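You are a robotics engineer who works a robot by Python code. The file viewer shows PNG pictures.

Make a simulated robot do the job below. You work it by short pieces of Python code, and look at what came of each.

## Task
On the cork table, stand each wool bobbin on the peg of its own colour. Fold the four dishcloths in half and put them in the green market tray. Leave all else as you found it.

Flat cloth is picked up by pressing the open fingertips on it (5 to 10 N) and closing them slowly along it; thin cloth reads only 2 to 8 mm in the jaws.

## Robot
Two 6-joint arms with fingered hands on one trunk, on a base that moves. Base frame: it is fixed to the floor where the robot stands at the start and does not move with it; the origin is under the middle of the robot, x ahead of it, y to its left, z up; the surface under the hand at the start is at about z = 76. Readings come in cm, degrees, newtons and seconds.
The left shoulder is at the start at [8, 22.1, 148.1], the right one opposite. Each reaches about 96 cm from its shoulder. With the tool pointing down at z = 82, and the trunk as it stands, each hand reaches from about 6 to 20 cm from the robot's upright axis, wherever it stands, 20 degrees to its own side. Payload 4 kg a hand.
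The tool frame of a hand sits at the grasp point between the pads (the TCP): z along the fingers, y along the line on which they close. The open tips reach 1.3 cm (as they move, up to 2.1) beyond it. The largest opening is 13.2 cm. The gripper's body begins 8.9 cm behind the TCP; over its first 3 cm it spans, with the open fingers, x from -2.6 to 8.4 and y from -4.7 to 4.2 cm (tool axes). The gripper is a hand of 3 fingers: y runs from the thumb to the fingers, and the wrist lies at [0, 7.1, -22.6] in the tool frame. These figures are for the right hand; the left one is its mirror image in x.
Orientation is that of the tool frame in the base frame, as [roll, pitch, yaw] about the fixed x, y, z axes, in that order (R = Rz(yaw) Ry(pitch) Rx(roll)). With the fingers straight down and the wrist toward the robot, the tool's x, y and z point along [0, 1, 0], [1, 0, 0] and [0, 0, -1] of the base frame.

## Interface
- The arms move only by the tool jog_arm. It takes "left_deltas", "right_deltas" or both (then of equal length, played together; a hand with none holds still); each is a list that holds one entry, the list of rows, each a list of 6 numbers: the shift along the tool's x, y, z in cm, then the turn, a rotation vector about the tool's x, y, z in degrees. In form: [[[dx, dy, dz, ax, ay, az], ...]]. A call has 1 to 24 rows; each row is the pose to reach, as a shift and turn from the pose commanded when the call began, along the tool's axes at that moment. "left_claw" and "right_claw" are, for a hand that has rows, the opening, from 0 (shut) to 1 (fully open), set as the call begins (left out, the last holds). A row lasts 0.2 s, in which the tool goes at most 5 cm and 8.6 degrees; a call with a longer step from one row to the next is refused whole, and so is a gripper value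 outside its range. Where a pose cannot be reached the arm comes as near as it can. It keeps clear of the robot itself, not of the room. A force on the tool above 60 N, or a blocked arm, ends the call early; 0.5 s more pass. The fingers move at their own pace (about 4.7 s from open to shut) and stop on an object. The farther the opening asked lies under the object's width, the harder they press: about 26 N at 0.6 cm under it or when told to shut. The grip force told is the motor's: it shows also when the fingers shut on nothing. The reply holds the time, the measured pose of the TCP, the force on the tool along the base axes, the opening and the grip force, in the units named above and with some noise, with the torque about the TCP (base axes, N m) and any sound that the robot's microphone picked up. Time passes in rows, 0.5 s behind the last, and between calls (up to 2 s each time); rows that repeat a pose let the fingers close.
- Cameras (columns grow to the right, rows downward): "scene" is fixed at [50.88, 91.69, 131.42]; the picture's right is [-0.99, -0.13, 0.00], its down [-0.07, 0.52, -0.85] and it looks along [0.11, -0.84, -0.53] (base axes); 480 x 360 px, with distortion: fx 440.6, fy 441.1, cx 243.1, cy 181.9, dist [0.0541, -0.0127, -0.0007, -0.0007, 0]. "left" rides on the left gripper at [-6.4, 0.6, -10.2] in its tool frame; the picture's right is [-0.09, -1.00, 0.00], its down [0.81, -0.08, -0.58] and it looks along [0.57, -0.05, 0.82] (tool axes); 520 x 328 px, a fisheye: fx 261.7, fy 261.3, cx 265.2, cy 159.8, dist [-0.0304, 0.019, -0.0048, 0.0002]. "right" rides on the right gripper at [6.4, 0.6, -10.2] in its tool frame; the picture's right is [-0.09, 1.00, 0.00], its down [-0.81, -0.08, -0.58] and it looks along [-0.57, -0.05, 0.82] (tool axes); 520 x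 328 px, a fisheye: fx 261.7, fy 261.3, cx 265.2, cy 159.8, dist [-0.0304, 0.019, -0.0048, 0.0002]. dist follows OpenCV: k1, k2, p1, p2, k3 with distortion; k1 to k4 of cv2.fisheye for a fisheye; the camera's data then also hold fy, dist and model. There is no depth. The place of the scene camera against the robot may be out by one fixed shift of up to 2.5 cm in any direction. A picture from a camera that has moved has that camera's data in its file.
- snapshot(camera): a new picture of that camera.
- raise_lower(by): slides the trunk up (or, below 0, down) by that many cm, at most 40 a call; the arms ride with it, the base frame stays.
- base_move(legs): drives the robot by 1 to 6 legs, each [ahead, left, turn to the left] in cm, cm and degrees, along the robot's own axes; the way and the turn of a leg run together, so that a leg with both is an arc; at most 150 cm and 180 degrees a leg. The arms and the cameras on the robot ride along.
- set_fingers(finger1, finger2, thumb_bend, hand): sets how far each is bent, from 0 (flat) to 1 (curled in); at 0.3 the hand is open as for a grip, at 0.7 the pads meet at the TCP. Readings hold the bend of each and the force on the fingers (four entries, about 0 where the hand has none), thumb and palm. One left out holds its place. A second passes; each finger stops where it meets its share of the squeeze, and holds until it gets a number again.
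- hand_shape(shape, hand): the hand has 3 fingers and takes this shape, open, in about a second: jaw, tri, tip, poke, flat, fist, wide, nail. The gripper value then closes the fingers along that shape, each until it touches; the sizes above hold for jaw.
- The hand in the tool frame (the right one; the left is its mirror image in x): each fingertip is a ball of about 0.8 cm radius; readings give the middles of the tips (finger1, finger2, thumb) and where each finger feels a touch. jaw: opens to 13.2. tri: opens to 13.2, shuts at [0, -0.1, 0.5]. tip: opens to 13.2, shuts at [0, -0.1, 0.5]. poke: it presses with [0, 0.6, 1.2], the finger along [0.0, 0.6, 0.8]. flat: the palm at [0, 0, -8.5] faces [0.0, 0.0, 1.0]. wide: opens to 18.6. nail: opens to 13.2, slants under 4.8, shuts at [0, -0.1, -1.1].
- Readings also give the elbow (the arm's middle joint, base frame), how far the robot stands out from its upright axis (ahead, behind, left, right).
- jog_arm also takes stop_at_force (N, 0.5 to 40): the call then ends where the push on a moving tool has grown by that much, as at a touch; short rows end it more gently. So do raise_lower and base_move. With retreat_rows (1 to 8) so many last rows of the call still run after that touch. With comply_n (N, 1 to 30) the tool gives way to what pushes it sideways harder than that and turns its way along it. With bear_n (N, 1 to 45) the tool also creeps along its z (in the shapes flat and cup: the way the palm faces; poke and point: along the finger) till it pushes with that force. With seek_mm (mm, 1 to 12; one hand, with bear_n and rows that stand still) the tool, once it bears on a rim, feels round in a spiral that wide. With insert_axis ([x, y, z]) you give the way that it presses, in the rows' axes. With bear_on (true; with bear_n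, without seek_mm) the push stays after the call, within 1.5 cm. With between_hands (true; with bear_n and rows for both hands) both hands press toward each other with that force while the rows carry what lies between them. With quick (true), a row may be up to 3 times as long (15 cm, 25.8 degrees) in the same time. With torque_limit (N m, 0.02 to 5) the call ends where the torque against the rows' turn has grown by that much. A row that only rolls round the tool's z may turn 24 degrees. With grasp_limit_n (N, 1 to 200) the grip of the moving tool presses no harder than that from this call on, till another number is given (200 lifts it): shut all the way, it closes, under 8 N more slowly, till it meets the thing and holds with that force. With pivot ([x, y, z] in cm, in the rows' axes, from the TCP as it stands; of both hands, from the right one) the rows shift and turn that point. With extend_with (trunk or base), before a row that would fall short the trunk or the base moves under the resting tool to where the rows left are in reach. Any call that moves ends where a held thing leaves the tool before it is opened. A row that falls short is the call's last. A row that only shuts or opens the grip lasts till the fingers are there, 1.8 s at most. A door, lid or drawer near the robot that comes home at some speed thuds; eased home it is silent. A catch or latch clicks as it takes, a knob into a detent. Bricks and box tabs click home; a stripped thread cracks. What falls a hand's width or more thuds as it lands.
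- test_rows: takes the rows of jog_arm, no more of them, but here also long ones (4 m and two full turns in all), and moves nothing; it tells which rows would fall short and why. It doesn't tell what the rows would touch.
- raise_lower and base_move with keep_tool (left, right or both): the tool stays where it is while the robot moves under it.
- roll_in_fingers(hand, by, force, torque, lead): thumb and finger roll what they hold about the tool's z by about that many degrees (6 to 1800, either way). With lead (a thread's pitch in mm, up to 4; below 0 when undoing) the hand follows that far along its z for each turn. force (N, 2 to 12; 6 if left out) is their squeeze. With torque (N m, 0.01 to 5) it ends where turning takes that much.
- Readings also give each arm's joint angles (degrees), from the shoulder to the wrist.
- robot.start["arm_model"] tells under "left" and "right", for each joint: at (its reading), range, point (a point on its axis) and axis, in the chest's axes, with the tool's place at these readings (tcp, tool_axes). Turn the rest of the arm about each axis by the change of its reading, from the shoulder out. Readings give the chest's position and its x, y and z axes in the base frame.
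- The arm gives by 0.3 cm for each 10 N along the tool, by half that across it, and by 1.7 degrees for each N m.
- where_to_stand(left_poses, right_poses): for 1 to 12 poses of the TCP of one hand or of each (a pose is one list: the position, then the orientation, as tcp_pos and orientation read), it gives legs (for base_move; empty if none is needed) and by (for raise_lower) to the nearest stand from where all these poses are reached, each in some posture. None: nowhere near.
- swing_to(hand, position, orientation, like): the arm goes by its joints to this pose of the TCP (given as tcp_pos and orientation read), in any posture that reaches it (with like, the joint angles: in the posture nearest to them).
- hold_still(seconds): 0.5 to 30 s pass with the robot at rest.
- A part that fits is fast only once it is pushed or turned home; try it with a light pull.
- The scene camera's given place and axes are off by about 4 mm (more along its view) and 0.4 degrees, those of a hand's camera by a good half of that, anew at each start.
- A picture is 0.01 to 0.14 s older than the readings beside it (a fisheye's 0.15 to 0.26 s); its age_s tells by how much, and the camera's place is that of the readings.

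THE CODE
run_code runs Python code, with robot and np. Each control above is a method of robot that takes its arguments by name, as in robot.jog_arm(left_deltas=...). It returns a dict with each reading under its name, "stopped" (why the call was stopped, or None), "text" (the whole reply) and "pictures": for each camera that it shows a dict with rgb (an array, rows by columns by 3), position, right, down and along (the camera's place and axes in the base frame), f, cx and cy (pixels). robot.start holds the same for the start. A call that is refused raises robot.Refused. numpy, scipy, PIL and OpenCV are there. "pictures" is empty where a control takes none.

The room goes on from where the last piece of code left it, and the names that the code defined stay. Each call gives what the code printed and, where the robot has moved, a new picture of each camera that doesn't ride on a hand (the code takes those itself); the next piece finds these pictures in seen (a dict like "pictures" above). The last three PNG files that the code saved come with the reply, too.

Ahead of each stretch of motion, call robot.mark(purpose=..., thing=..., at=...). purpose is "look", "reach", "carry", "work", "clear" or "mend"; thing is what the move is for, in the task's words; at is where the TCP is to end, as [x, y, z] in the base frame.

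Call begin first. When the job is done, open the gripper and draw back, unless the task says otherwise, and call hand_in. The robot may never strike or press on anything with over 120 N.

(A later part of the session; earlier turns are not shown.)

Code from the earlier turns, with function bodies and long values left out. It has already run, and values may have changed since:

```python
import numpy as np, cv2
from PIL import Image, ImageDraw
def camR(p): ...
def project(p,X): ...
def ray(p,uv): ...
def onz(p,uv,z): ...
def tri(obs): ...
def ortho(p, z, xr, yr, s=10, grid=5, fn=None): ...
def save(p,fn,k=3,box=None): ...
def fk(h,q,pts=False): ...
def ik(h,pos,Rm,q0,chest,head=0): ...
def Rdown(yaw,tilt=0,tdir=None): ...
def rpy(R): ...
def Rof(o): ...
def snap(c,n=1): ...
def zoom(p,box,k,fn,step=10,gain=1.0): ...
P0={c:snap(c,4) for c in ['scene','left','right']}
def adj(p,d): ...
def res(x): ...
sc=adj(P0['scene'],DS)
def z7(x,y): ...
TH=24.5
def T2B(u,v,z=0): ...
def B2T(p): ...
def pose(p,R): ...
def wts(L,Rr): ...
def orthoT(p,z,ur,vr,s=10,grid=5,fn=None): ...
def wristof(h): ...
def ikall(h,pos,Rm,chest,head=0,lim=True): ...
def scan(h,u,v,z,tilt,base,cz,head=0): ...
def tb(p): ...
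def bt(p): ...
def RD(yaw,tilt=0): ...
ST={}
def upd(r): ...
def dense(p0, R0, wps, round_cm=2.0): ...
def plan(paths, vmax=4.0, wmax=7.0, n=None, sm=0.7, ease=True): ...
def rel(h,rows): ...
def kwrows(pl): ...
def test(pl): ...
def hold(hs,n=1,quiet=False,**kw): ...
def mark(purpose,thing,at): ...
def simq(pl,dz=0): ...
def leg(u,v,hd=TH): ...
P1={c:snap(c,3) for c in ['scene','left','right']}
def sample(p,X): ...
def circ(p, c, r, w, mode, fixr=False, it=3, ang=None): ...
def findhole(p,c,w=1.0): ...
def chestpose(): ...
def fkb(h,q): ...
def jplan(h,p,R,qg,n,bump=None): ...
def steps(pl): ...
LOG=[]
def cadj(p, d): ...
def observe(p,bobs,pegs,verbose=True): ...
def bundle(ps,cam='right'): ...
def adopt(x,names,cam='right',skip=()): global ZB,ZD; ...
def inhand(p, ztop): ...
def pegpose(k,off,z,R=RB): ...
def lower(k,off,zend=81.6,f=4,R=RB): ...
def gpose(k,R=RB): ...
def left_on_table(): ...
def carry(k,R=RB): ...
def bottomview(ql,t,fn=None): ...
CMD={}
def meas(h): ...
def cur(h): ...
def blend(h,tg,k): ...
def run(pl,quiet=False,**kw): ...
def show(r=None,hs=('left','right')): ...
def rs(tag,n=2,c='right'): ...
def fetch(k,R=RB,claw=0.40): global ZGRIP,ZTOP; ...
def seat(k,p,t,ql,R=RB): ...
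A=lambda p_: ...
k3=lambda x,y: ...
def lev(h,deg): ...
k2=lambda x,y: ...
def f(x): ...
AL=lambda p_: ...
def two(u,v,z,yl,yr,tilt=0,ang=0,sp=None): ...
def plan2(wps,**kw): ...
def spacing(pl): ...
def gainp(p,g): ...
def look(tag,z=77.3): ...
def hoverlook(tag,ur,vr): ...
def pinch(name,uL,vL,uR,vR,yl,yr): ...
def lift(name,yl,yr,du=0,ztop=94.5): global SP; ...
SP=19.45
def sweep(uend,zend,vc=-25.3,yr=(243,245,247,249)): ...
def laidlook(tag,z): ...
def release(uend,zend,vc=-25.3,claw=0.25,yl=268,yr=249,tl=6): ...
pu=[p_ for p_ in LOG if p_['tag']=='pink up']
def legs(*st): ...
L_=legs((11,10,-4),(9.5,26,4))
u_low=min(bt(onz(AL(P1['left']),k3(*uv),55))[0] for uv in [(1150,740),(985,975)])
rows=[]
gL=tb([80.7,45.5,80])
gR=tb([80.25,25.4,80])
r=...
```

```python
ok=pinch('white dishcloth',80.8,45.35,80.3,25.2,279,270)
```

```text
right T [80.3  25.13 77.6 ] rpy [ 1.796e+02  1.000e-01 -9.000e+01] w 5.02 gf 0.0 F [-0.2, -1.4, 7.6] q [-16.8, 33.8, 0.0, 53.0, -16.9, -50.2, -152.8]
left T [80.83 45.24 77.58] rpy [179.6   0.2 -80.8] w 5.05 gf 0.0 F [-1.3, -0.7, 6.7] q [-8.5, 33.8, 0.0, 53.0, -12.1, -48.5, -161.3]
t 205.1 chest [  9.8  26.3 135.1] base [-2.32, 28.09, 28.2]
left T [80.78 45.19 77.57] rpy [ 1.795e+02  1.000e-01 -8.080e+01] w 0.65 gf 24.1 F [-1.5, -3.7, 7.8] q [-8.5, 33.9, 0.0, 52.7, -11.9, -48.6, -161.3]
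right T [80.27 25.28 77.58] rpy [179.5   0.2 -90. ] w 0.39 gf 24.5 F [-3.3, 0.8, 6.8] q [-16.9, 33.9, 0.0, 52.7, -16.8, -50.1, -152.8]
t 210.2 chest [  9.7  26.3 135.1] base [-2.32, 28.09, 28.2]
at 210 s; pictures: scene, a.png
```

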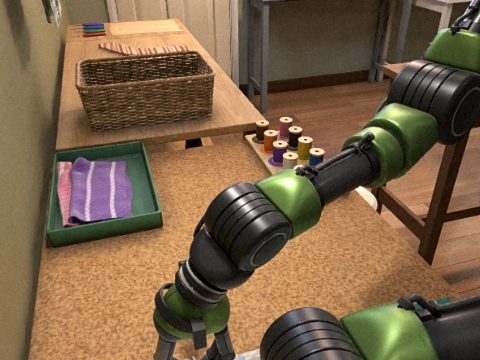

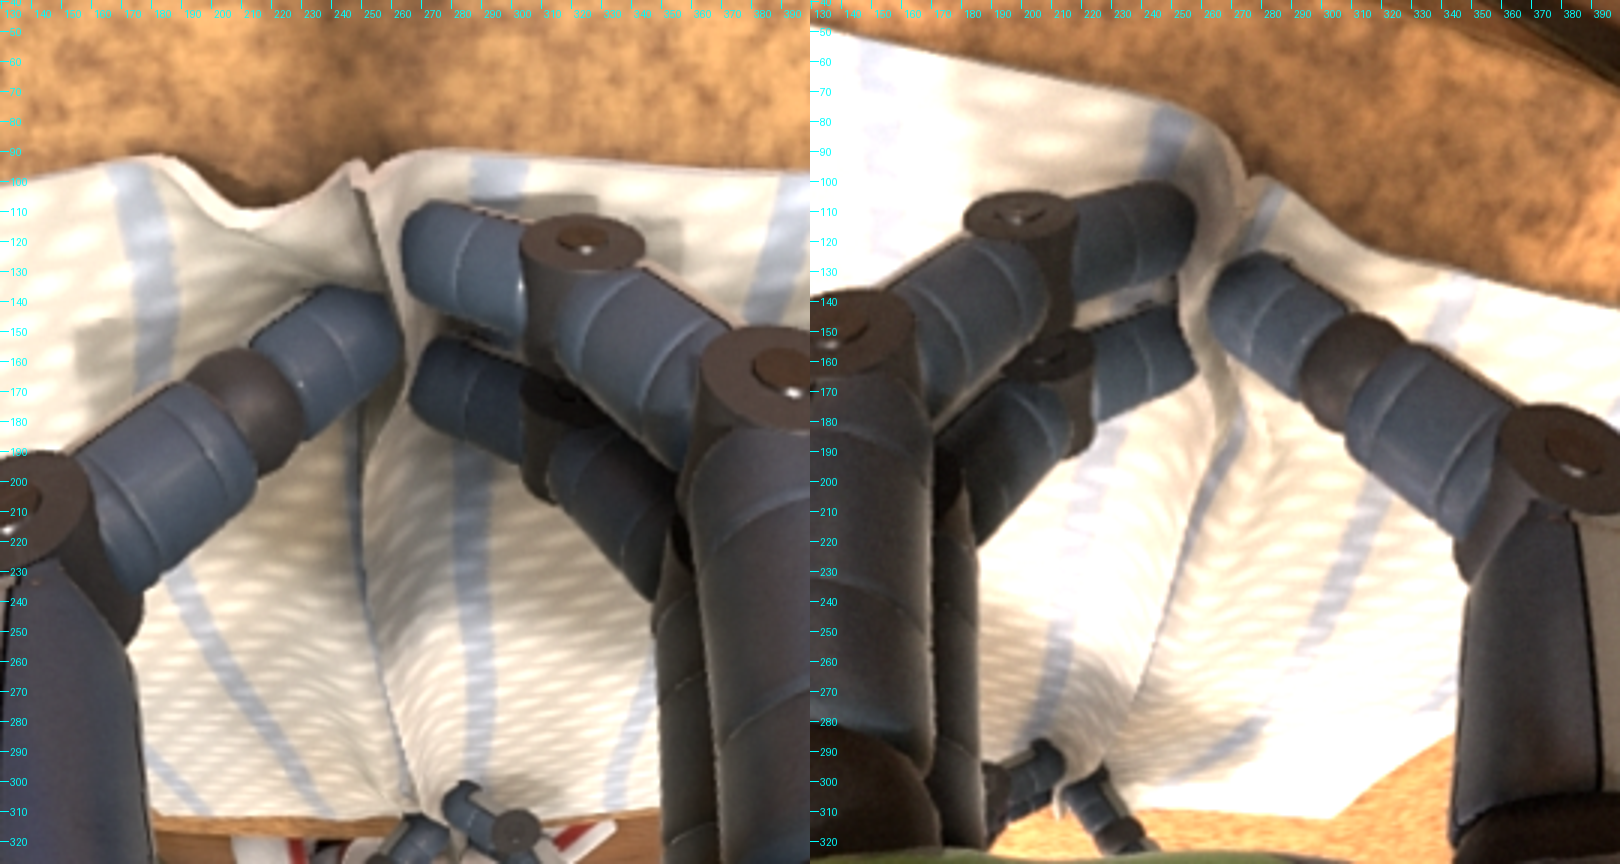

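```python
pr,pL=lift('white dishcloth',281,270,-3)
save(pL,'b.png',2)
```

```text
test: every row is in reach
left fingertips at the last pose, as now bent (base frame): [[50.4, 73.6, 93.7], [52.0, 71.8, 93.6], [52.7, 73.7, 93.9]]
right fingertips at the last pose, as now bent (base frame): [[59.8, 53.8, 93.5], [58.8, 55.9, 93.5], [60.8, 55.6, 93.7]]
right T [77.28 25.33 94.06] rpy [ 1.80e+02  1.00e-01 -8.99e+01] w 0.36 gf 25.1 F [-0.6, 1.4, -0.6] q [-18.2, 31.0, 0.0, 85.7, -14.1, -78.9, -160.1]
left T [77.77 45.12 94.14] rpy [ 1.798e+02 -1.000e-01 -7.940e+01] w 0.62 gf 24.8 F [0.8, -1.3, -0.7] q [-9.0, 30.7, 0.0, 86.3, -10.2, -78.3, -165.5]
t 213.5 chest [ 10.   26.3 135.1] base [-2.31, 28.09, 28.2]
SP 19.616651324959236 [[-1.14, 1.15, 0.33], [1.23, 0.9, 0.49], [0.06, -0.68, 0.3]] [[1.18, 0.61, 0.61], [-1.22, 0.61, 0.5], [0.11, -1.07, 0.22]]
at 215 s; pictures: scene, a.png, c.png, b.png
```

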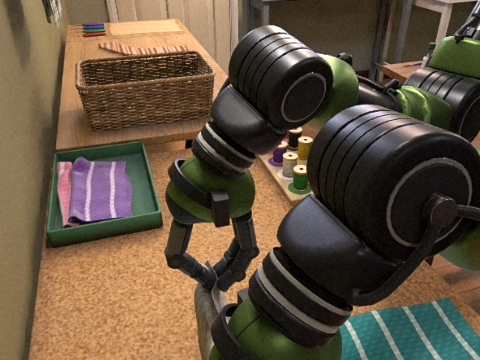

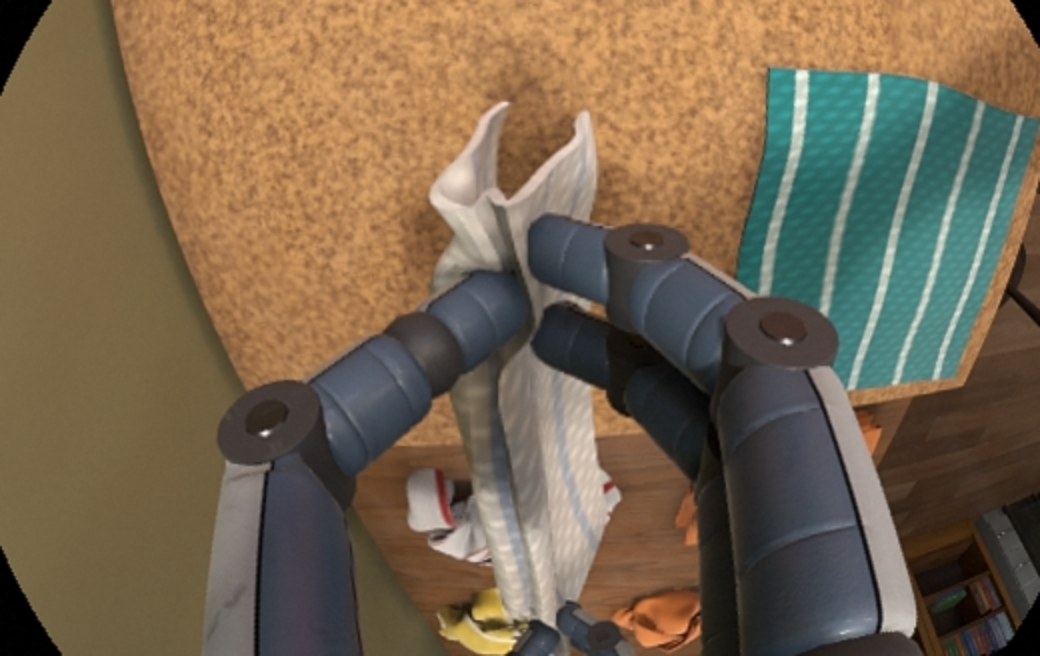

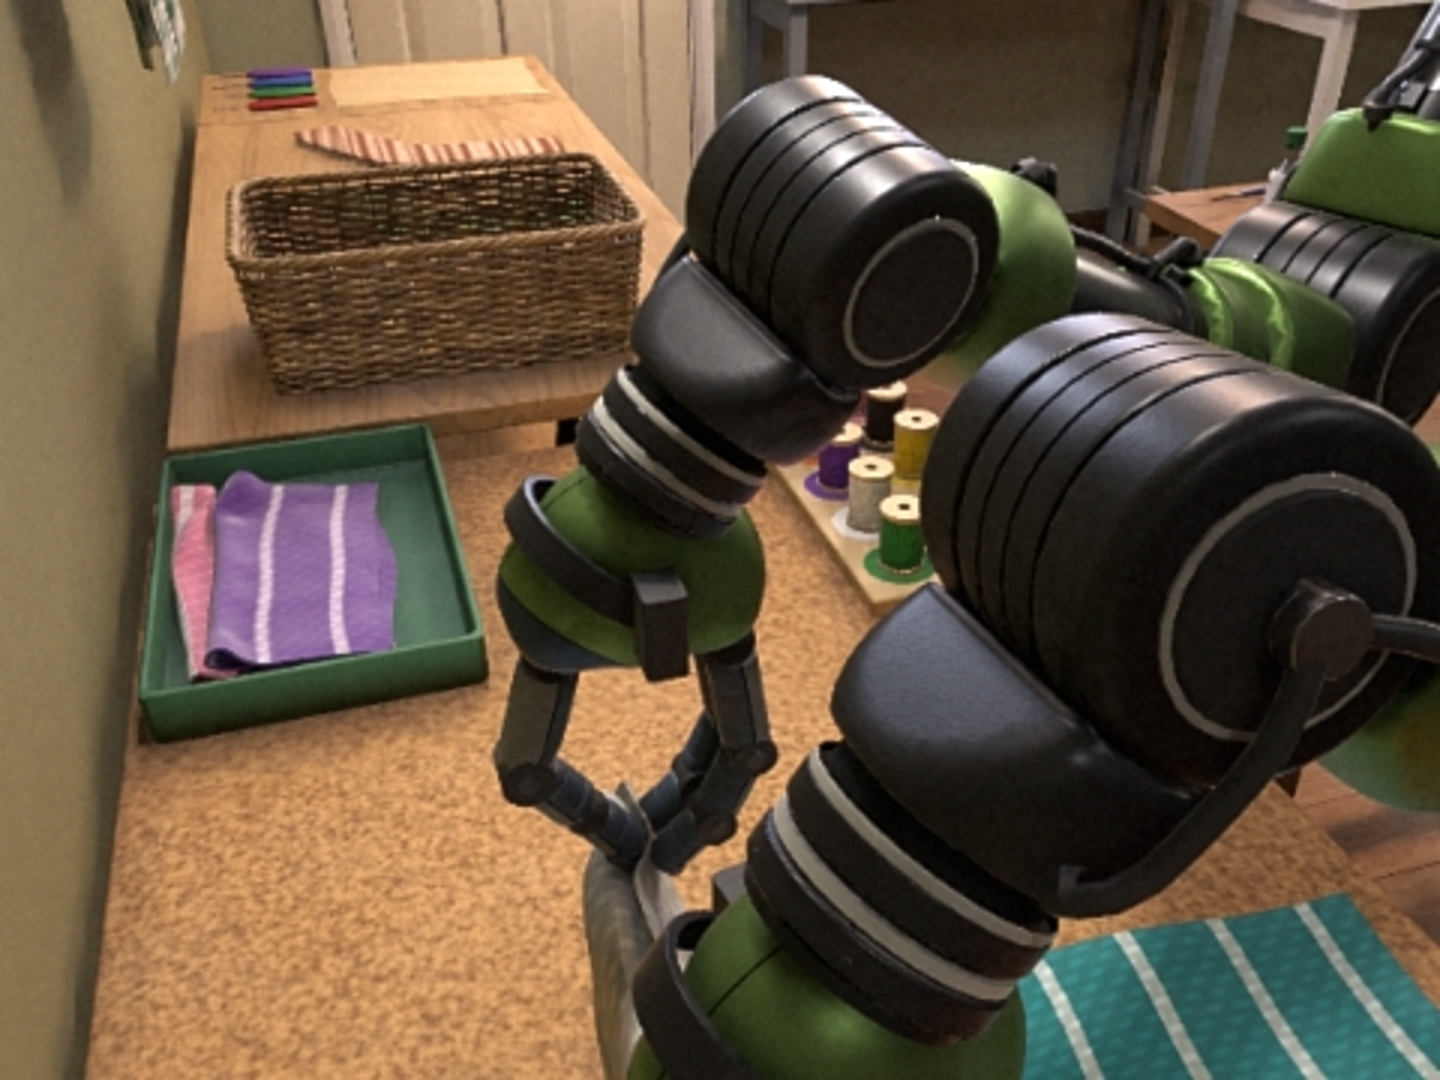

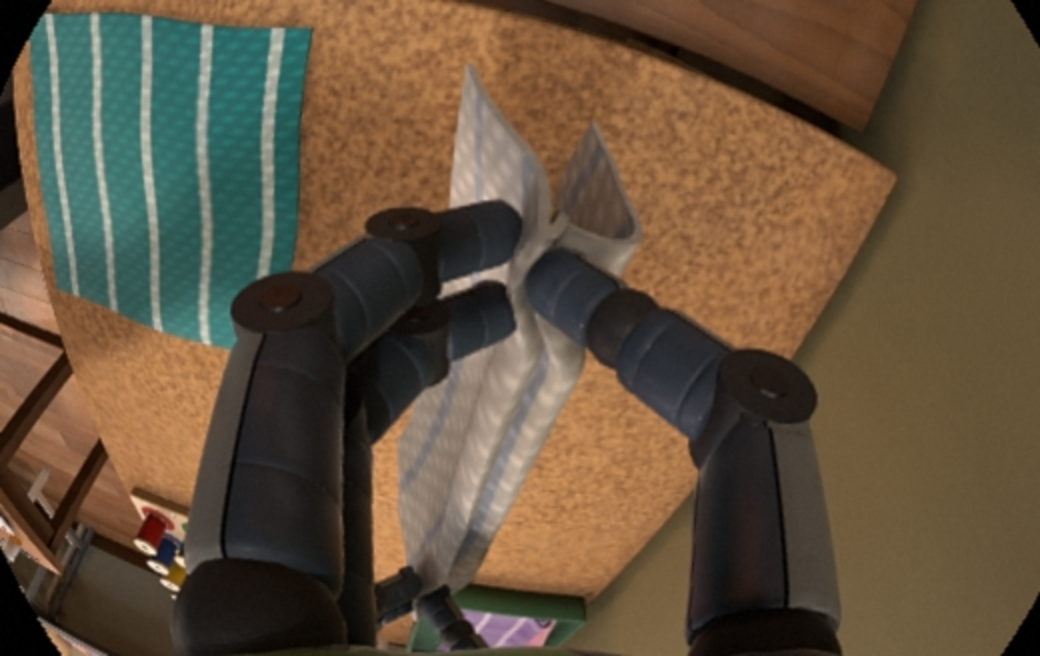

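```python
def rim_in_this_stand(z):
    x,y,hd=ST['robot x, y, heading'];b=bt([x,y,0])[:2];a=hd-TH+12
    c,s=np.cos(np.radians(a)),np.sin(np.radians(a));d=np.array([74.5-26,-25.3])
    p=b+np.array([[c,-s],[s,c]])@d
    return p,a
def to_tray(name,z=93.5):
    global SP
    SP=SP-0.2
    p,a=rim_in_this_stand(z);print(p,a)
    pl=plan2([two(p[0],p[1],z,268+a,241+a,0,a)],vmax=2.6)
    print(spacing(pl));tr=test(pl)
    if 'every row' not in tr['text']: return False
    mark('carry',name,tb([93,-35,81]))
    r=run(pl)
    if r['stopped']: return False
    r=upd(robot.base_move(legs=legs((11,10,-4),(26,0,-12))));CMD.clear();show(r)
    pr=rs(name+' before rim',2);pL=rs(name+' before rim',2,'left')
    save(pr,'a.png',2);save(pL,'b.png',2);save(snap('scene',2),'c.png',4,(30,60,290,290))
    return pr,pL
pr,pL=to_tray('white dishcloth')
```

```text
[63.08346364 15.28677393] 15.7
[19.56 19.48 19.41 19.35 19.32 19.29 19.29 19.3  19.32 19.36 19.4  19.42]
test: every row is in reach
left fingertips at the last pose, as now bent (base frame): [[43.1, 47.8, 92.8], [44.7, 46.1, 92.7], [45.2, 48.0, 93.0]]
right fingertips at the last pose, as now bent (base frame): [[57.0, 31.3, 92.6], [56.6, 33.6, 92.6], [58.5, 32.8, 92.8]]
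left T [60.37 24.58 93.2 ] rpy [-179.9    0.   -76.5] w 0.62 gf 24.6 F [3.3, -2.5, -0.6] q [-38.6, 16.8, 0.0, 106.4, -28.9, -93.3, -141.2]
right T [65.67  5.73 93.14] rpy [ 179.8    0.  -103. ] w 0.35 gf 25.1 F [-2.5, 2.8, -0.1] q [0.0, 9.4, 0.0, 116.9, -10.7, -87.5, -166.5]
t 217.8 chest [  9.9  26.2 135.1] base [-2.31, 28.09, 28.2]
left T [ 74.5  -15.49  93.22] rpy [-179.9    0.   -92.1] w 0.6 gf 24.8 F [2.2, -3.2, -0.6] q [-38.6, 16.9, 0.0, 106.4, -28.8, -93.4, -141.2]
right T [ 74.53 -35.06  93.16] rpy [ 179.8    0.  -118.6] w 0.34 gf 25.6 F [-1.4, 3.0, 0.1] q [-0.1, 9.3, 0.0, 116.9, -10.7, -87.5, -166.5]
t 221.8 chest [ 26.3  -0.4 135.1] base [23.83, 10.48, 12.8]
at 224 s; pictures: scene, a.png, b.png, c.png
```

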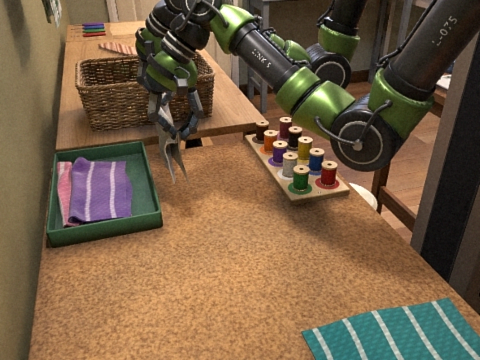

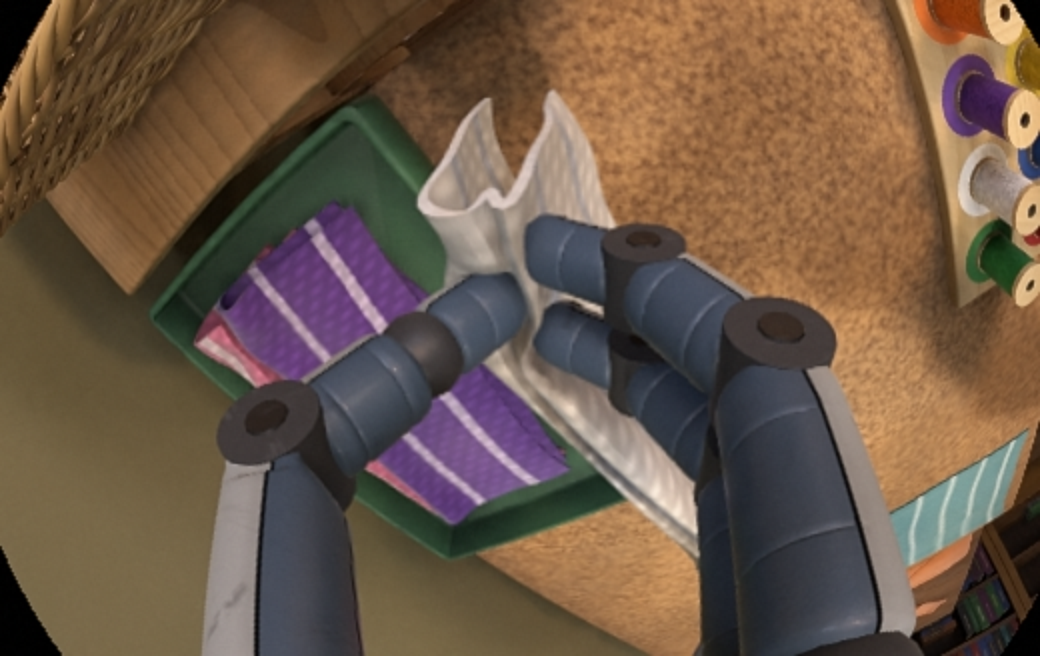

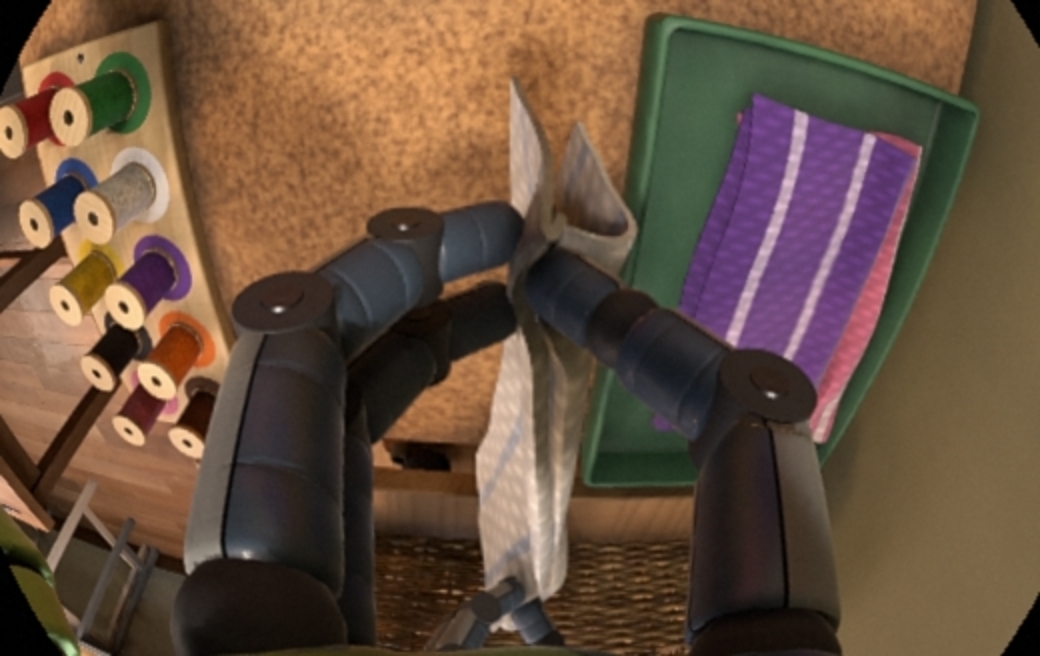

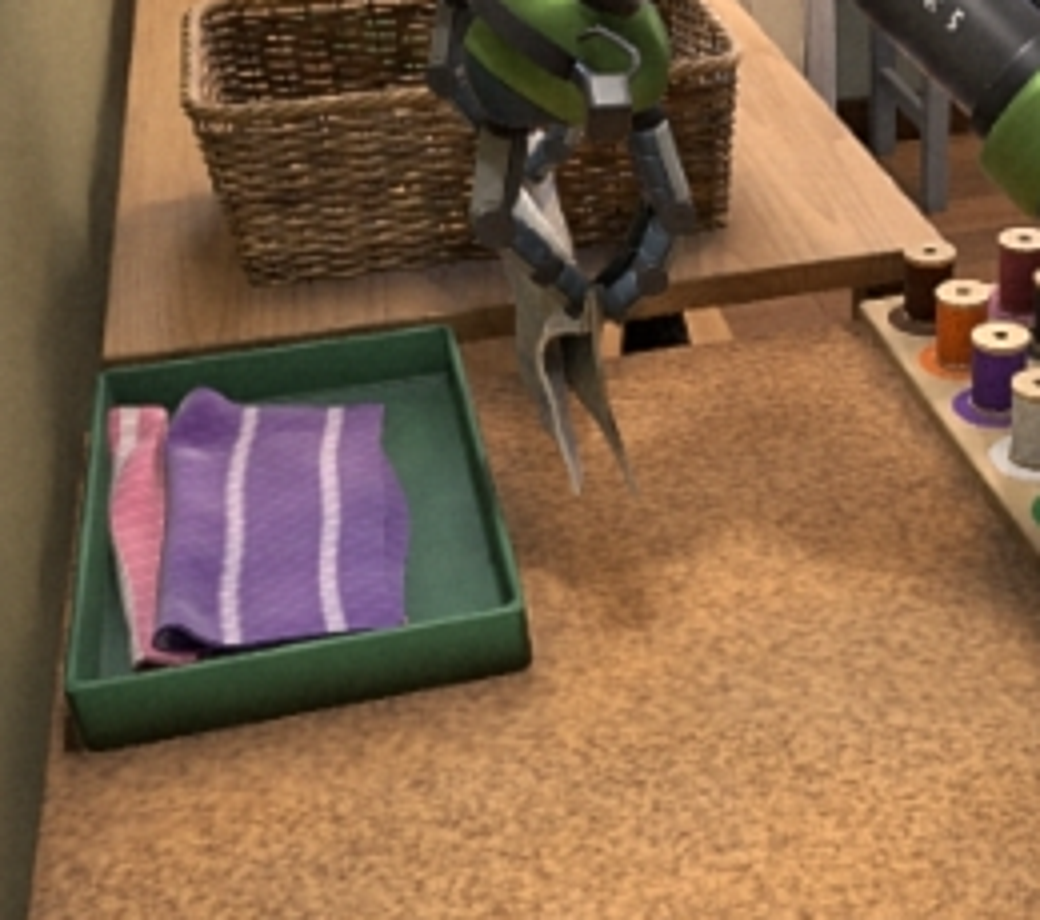

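```python
for nm,a,b in [('far left',(30+577/4-.5,60+495/4-.5),k2(578,121)),('near left',(30+636/4-.5,60+495/4-.5),k2(513,77))]:
    X,e=tri([(sc,a),(AL(pL),b)]);print(nm,np.round(bt(X),1),e)
SP=19.1
def sweep(uend,zend,vc=-25.3,z0=88.4,tl=2):
    return plan2([two(75.5,vc,z0,268,241,2),two(83,vc,86.6,268,243,3),two(87,vc,84.4,268,245,tl),two(uend-3,vc,zend+1.5,268,247,tl),two(uend,vc,zend,268,249,tl)],vmax=1.5,sm=0.8)
pl=sweep(92.3,81.0);print(len(pl['left']));tr=test(pl)
if 'every row' in tr['text']:
    r=run(pl); pr,pL=laidlook('white laid',78.2)
```

```text
far left [ 76.4 -13.8  82.9] [array([0.74, 0.06]), array([1.72, 0.56])]
near left [ 73.7 -12.   83.5] [array([ 0.77, -0.06]), array([1.96, 0.39])]
18
test: every row is in reach
left fingertips at the last pose, as now bent (base frame): [[89.2, 24.7, 80.5], [90.2, 22.5, 80.4], [91.2, 24.2, 80.8]]
right fingertips at the last pose, as now bent (base frame): [[98.1, 5.4, 80.4], [97.8, 7.8, 80.5], [99.6, 6.7, 80.8]]
left T [ 92.34 -15.76  80.97] rpy [-1.778e+02  1.000e-01 -9.200e+01] w 0.6 gf 25.0 F [0.2, -0.6, -0.7] q [-25.7, 32.4, 0.0, 60.6, -27.1, -59.4, -137.6]
right T [ 92.34 -34.83  80.98] rpy [-178.     0.7 -111.1] w 0.33 gf 24.9 F [-0.9, 0.2, 0.3] q [-2.9, 29.0, 0.0, 66.2, -9.4, -54.1, -164.9]
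t 227.7 chest [ 26.4  -0.4 135.1] base [23.83, 10.48, 12.8]
at 228 s; pictures: scene, a.png, b.png, c.png
```

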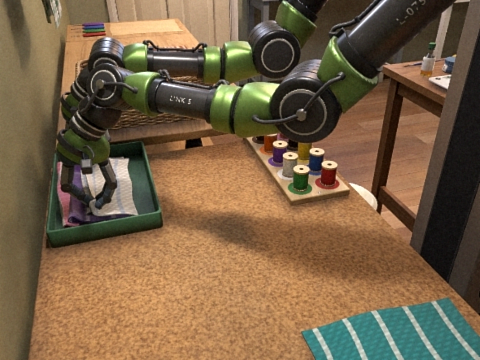

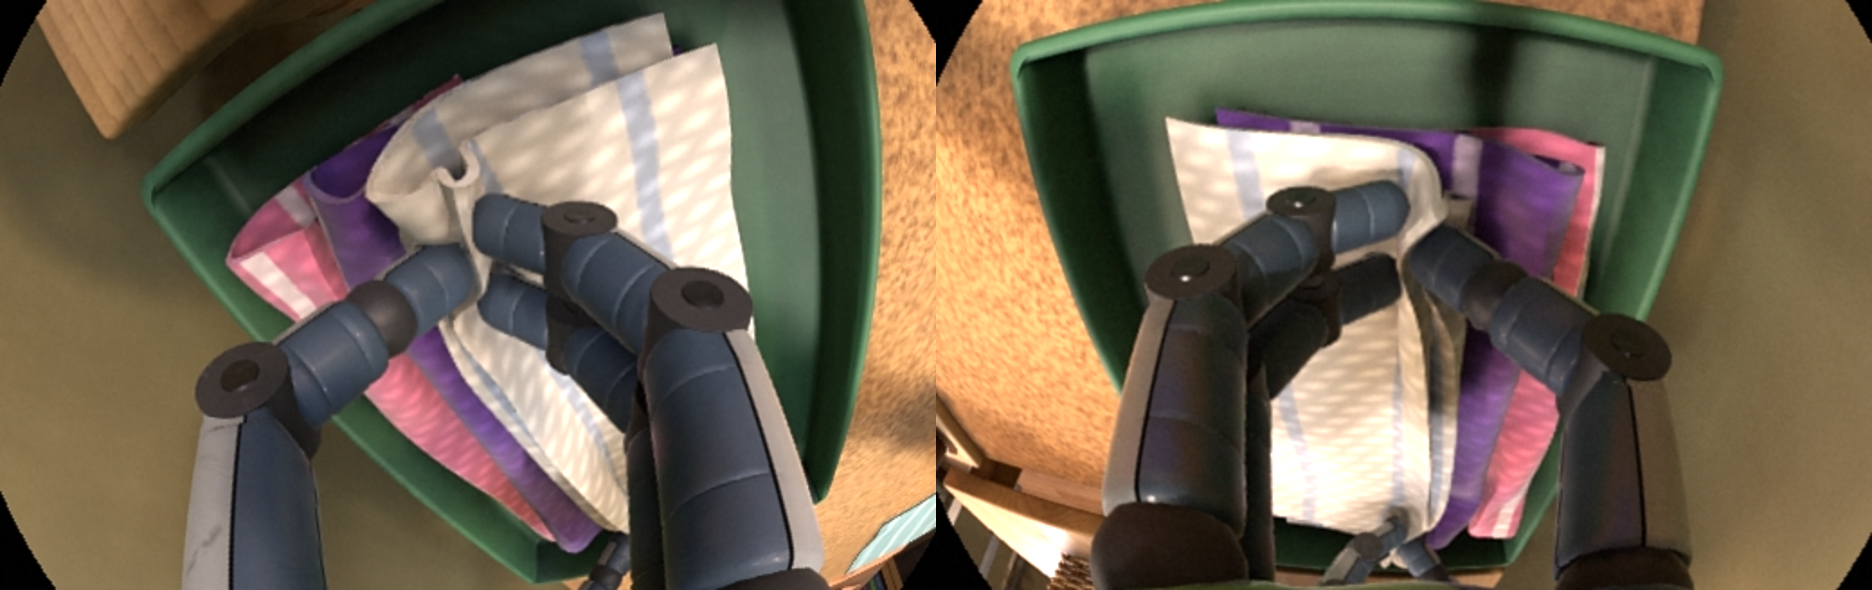

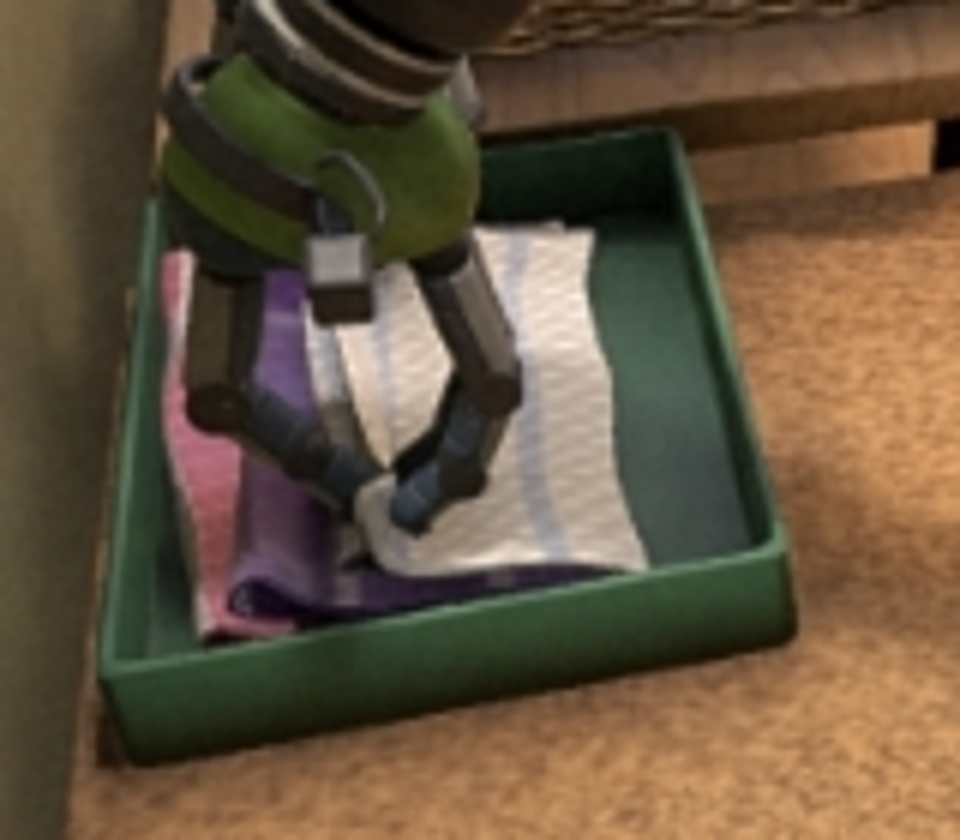

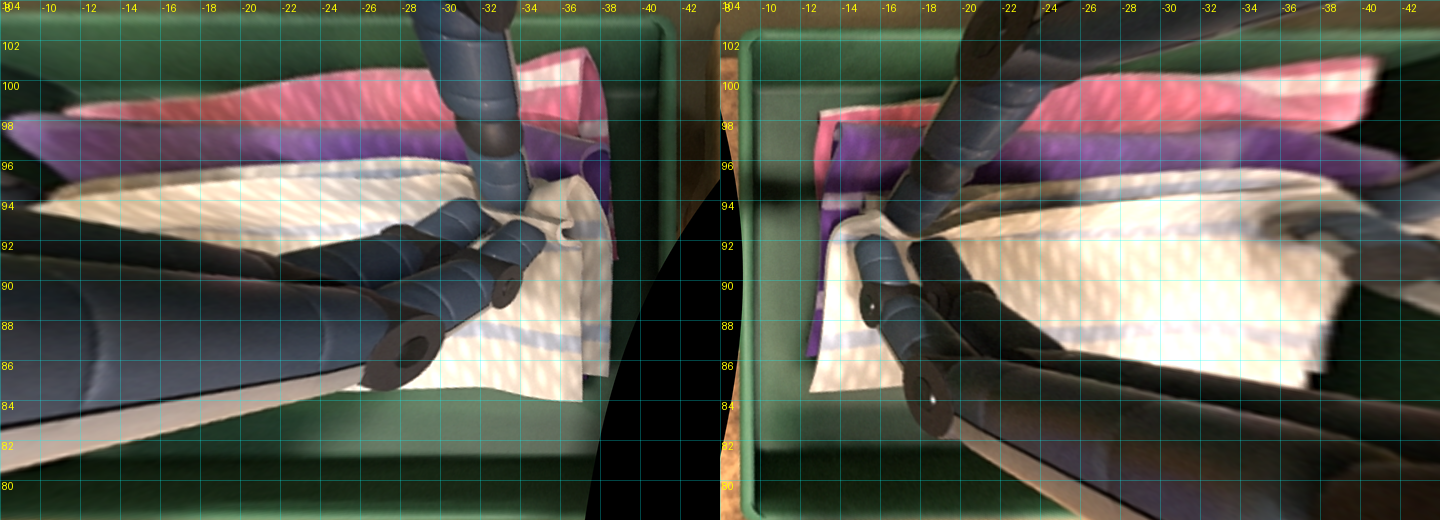

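```python
ps=snap('scene',8);zoom(ps,(55,185,150,235),14,'a.png',gain=1.25)
pL=rs('white laid',4,'left');zoom(pL,(110,50,370,200),5,'b.png',gain=1.2)
```

```text
at 228 s; pictures: a.png, b.png
```

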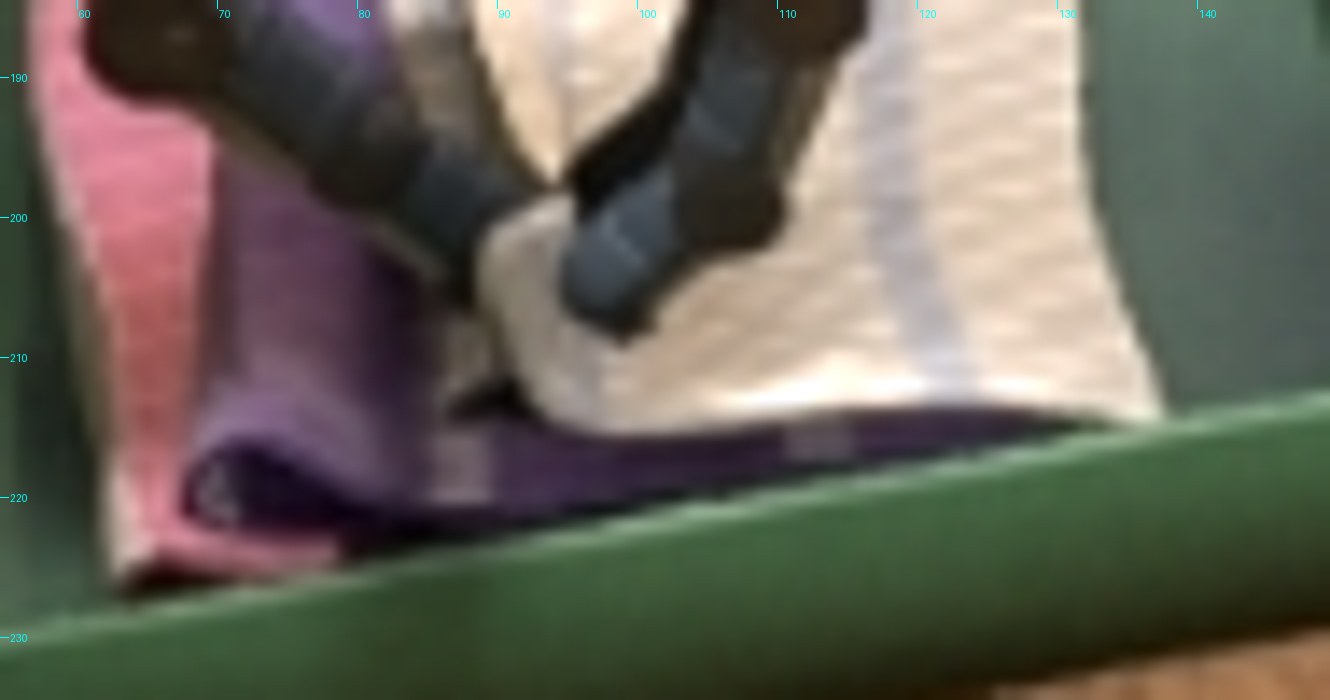

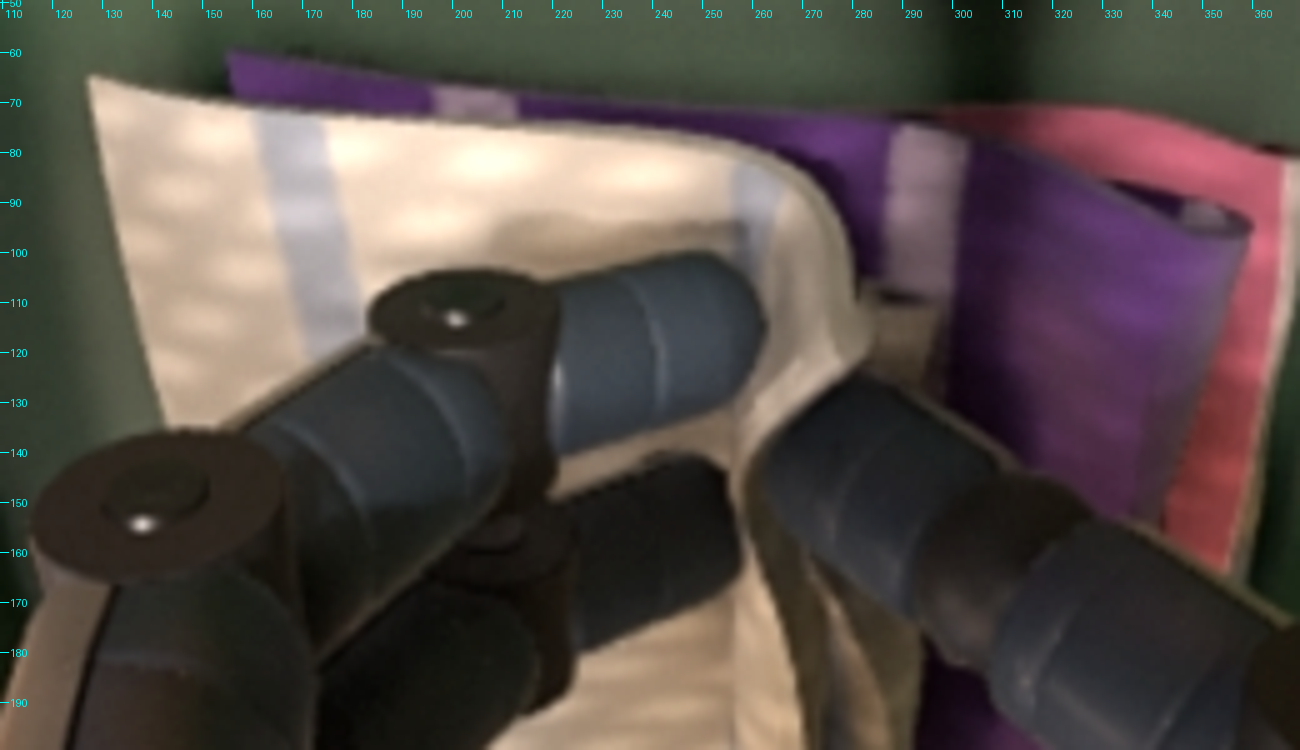

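```python
r=release(92.3,81.0,tl=2)
pr,pL=laidlook('white released',78.6)
```

```text
test: every row is in reach
left fingertips at the last pose, as now bent (base frame): [[83.8, 24.4, 88.5], [84.9, 22.2, 88.4], [85.8, 24.0, 88.8]]
right fingertips at the last pose, as now bent (base frame): [[92.7, 5.1, 88.4], [92.4, 7.5, 88.5], [94.2, 6.4, 88.8]]
left T [ 87.32 -13.75  88.98] rpy [-1.78e+02  1.00e-01 -9.00e+01] w 3.33 gf 0.0 F [0.2, -0.1, -1.2] q [-27.5, 25.2, 0.0, 85.8, -25.8, -77.3, -142.7]
right T [ 87.33 -32.88  89.  ] rpy [-178.3    0.8 -110.2] w 3.43 gf 0.0 F [0.5, 0.1, -0.3] q [-4.1, 22.3, 0.0, 90.4, -8.1, -71.6, -167.6]
t 231.5 chest [ 26.4  -0.4 135.1] base [23.83, 10.48, 12.8]
at 232 s; pictures: scene, a.png, b.png, c.png
```

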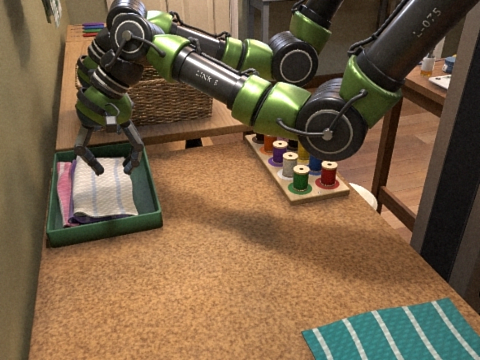

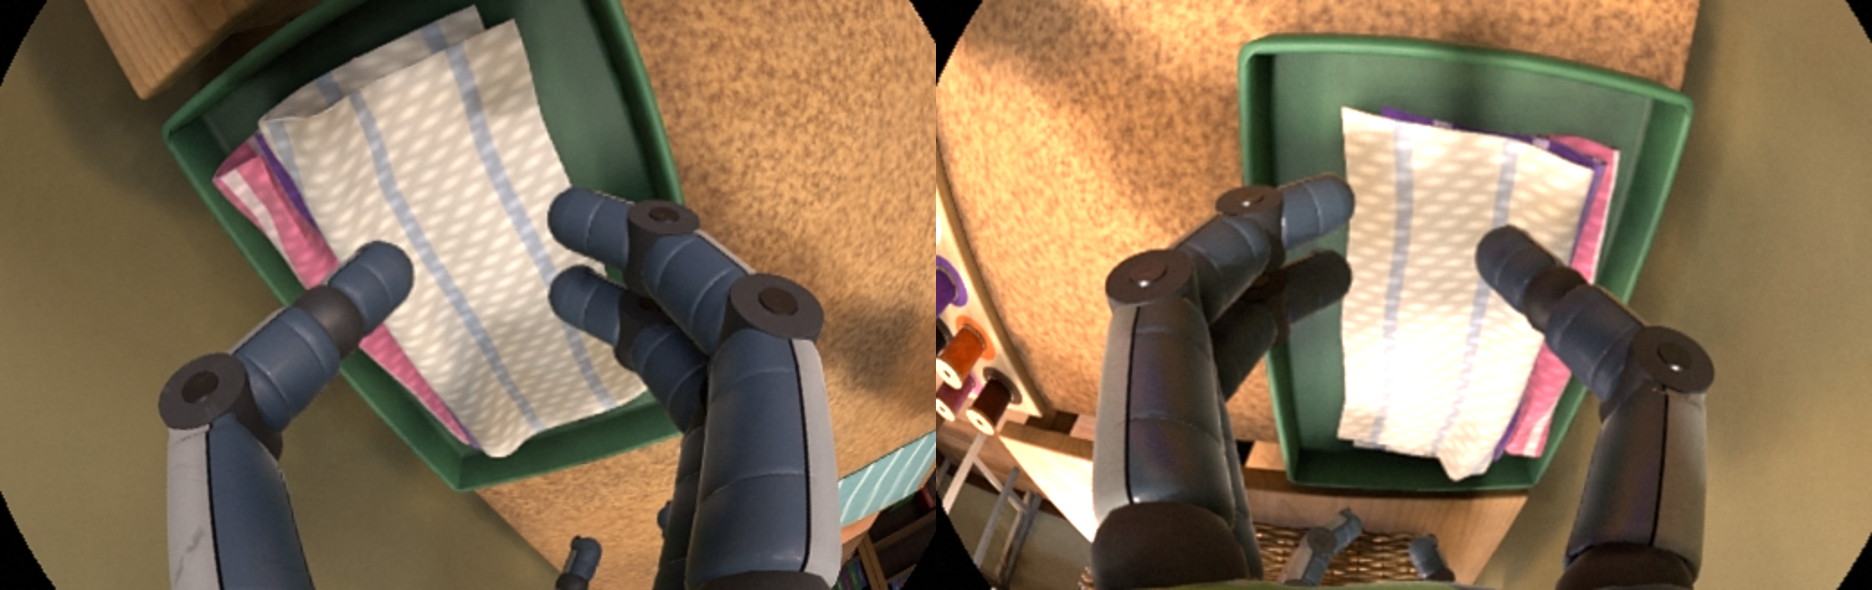

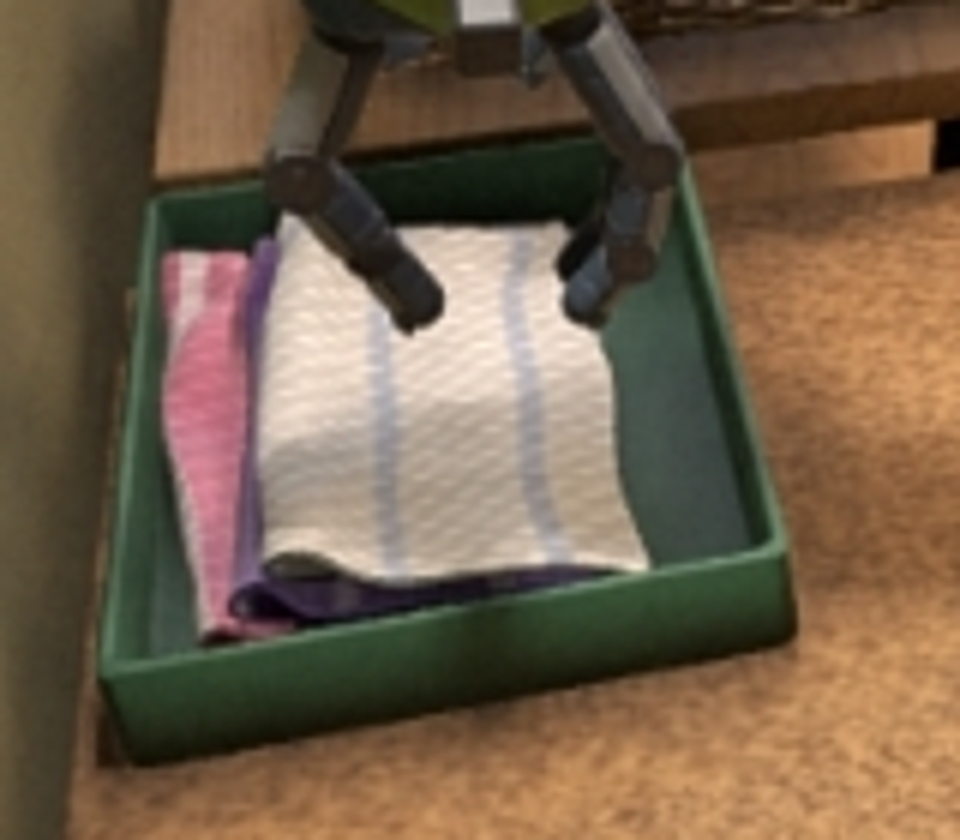

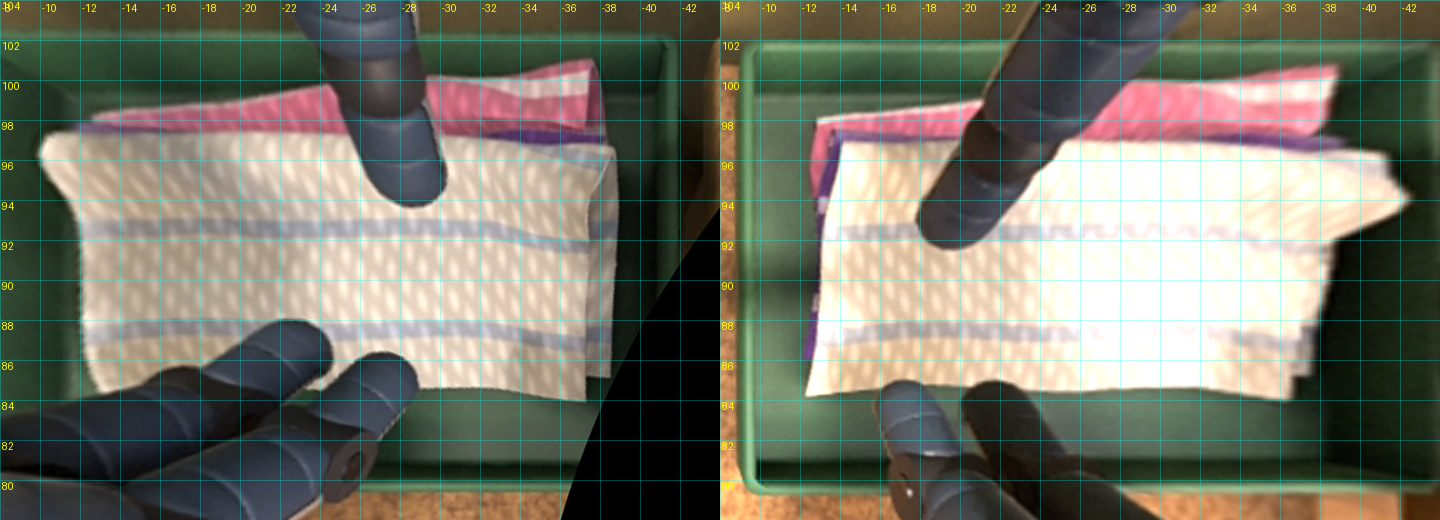

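```python
gL=tb([51.1,45.35,80]);gR=tb([50.6,25.2,80])
mark('reach','teal dishcloth',gR-[0,0,2.3])
r=upd(robot.base_move(legs=legs((10,10,-4),(7,26,4))));CMD.clear();show(r)
if not r['stopped']:
    pl=plan({'left':[(gL+tb([2,-1.2,3.5]),RD(281)),(gL,RD(280))],'right':[(gR+tb([2,-1.2,3.5]),RD(269)),(gR,RD(270))]},vmax=3.2,sm=0.45)
    steps(pl);tr=test(pl)
    if 'every row' in tr['text']:
        r=run(pl,left_claw=0.38,right_claw=0.38)
        pr,pL=hoverlook('teal hover',(36,68),(18,52))
```

```text
left T [69.84 29.73 88.99] rpy [-178.     0.   -74.2] w 3.33 gf 0.0 F [-0.3, 0.1, -0.3] q [-27.5, 25.2, 0.0, 85.8, -25.8, -77.3, -142.7]
right T [75.05 11.33 89.03] rpy [-178.3    0.7  -94.4] w 3.43 gf 0.1 F [0.0, -0.3, 0.4] q [-4.1, 22.3, 0.0, 90.4, -8.1, -71.6, -167.6]
t 234.6 chest [  7.6  26.  135.1] base [-4.04, 26.67, 28.7]
left max step 2.5 0.61
right max step 2.9 0.53
test: every row is in reach
left fingertips at the last pose, as now bent (base frame): [[25.1, 62.0, 79.5], [26.4, 59.9, 79.5], [29.9, 63.8, 79.6]]
right fingertips at the last pose, as now bent (base frame): [[33.8, 41.7, 79.4], [32.8, 43.9, 79.5], [38.0, 44.9, 79.6]]
left T [51.11 45.26 79.98] rpy [179.9  -0.2 -79.7] w 5.02 gf 0.0 F [0.1, 0.1, -0.4] q [-12.2, -10.9, 0.0, 115.7, -12.7, -66.7, -160.4]
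right T [50.54 25.11 80.01] rpy [-1.799e+02 -1.000e-01 -8.990e+01] w 4.97 gf 0.1 F [0.0, -0.5, 0.5] q [-34.0, -6.3, 0.0, 111.4, -24.5, -72.9, -141.8]
t 237.4 chest [  7.4  25.9 135.1] base [-4.03, 26.66, 28.7]
at 237 s; pictures: scene, c.png
```

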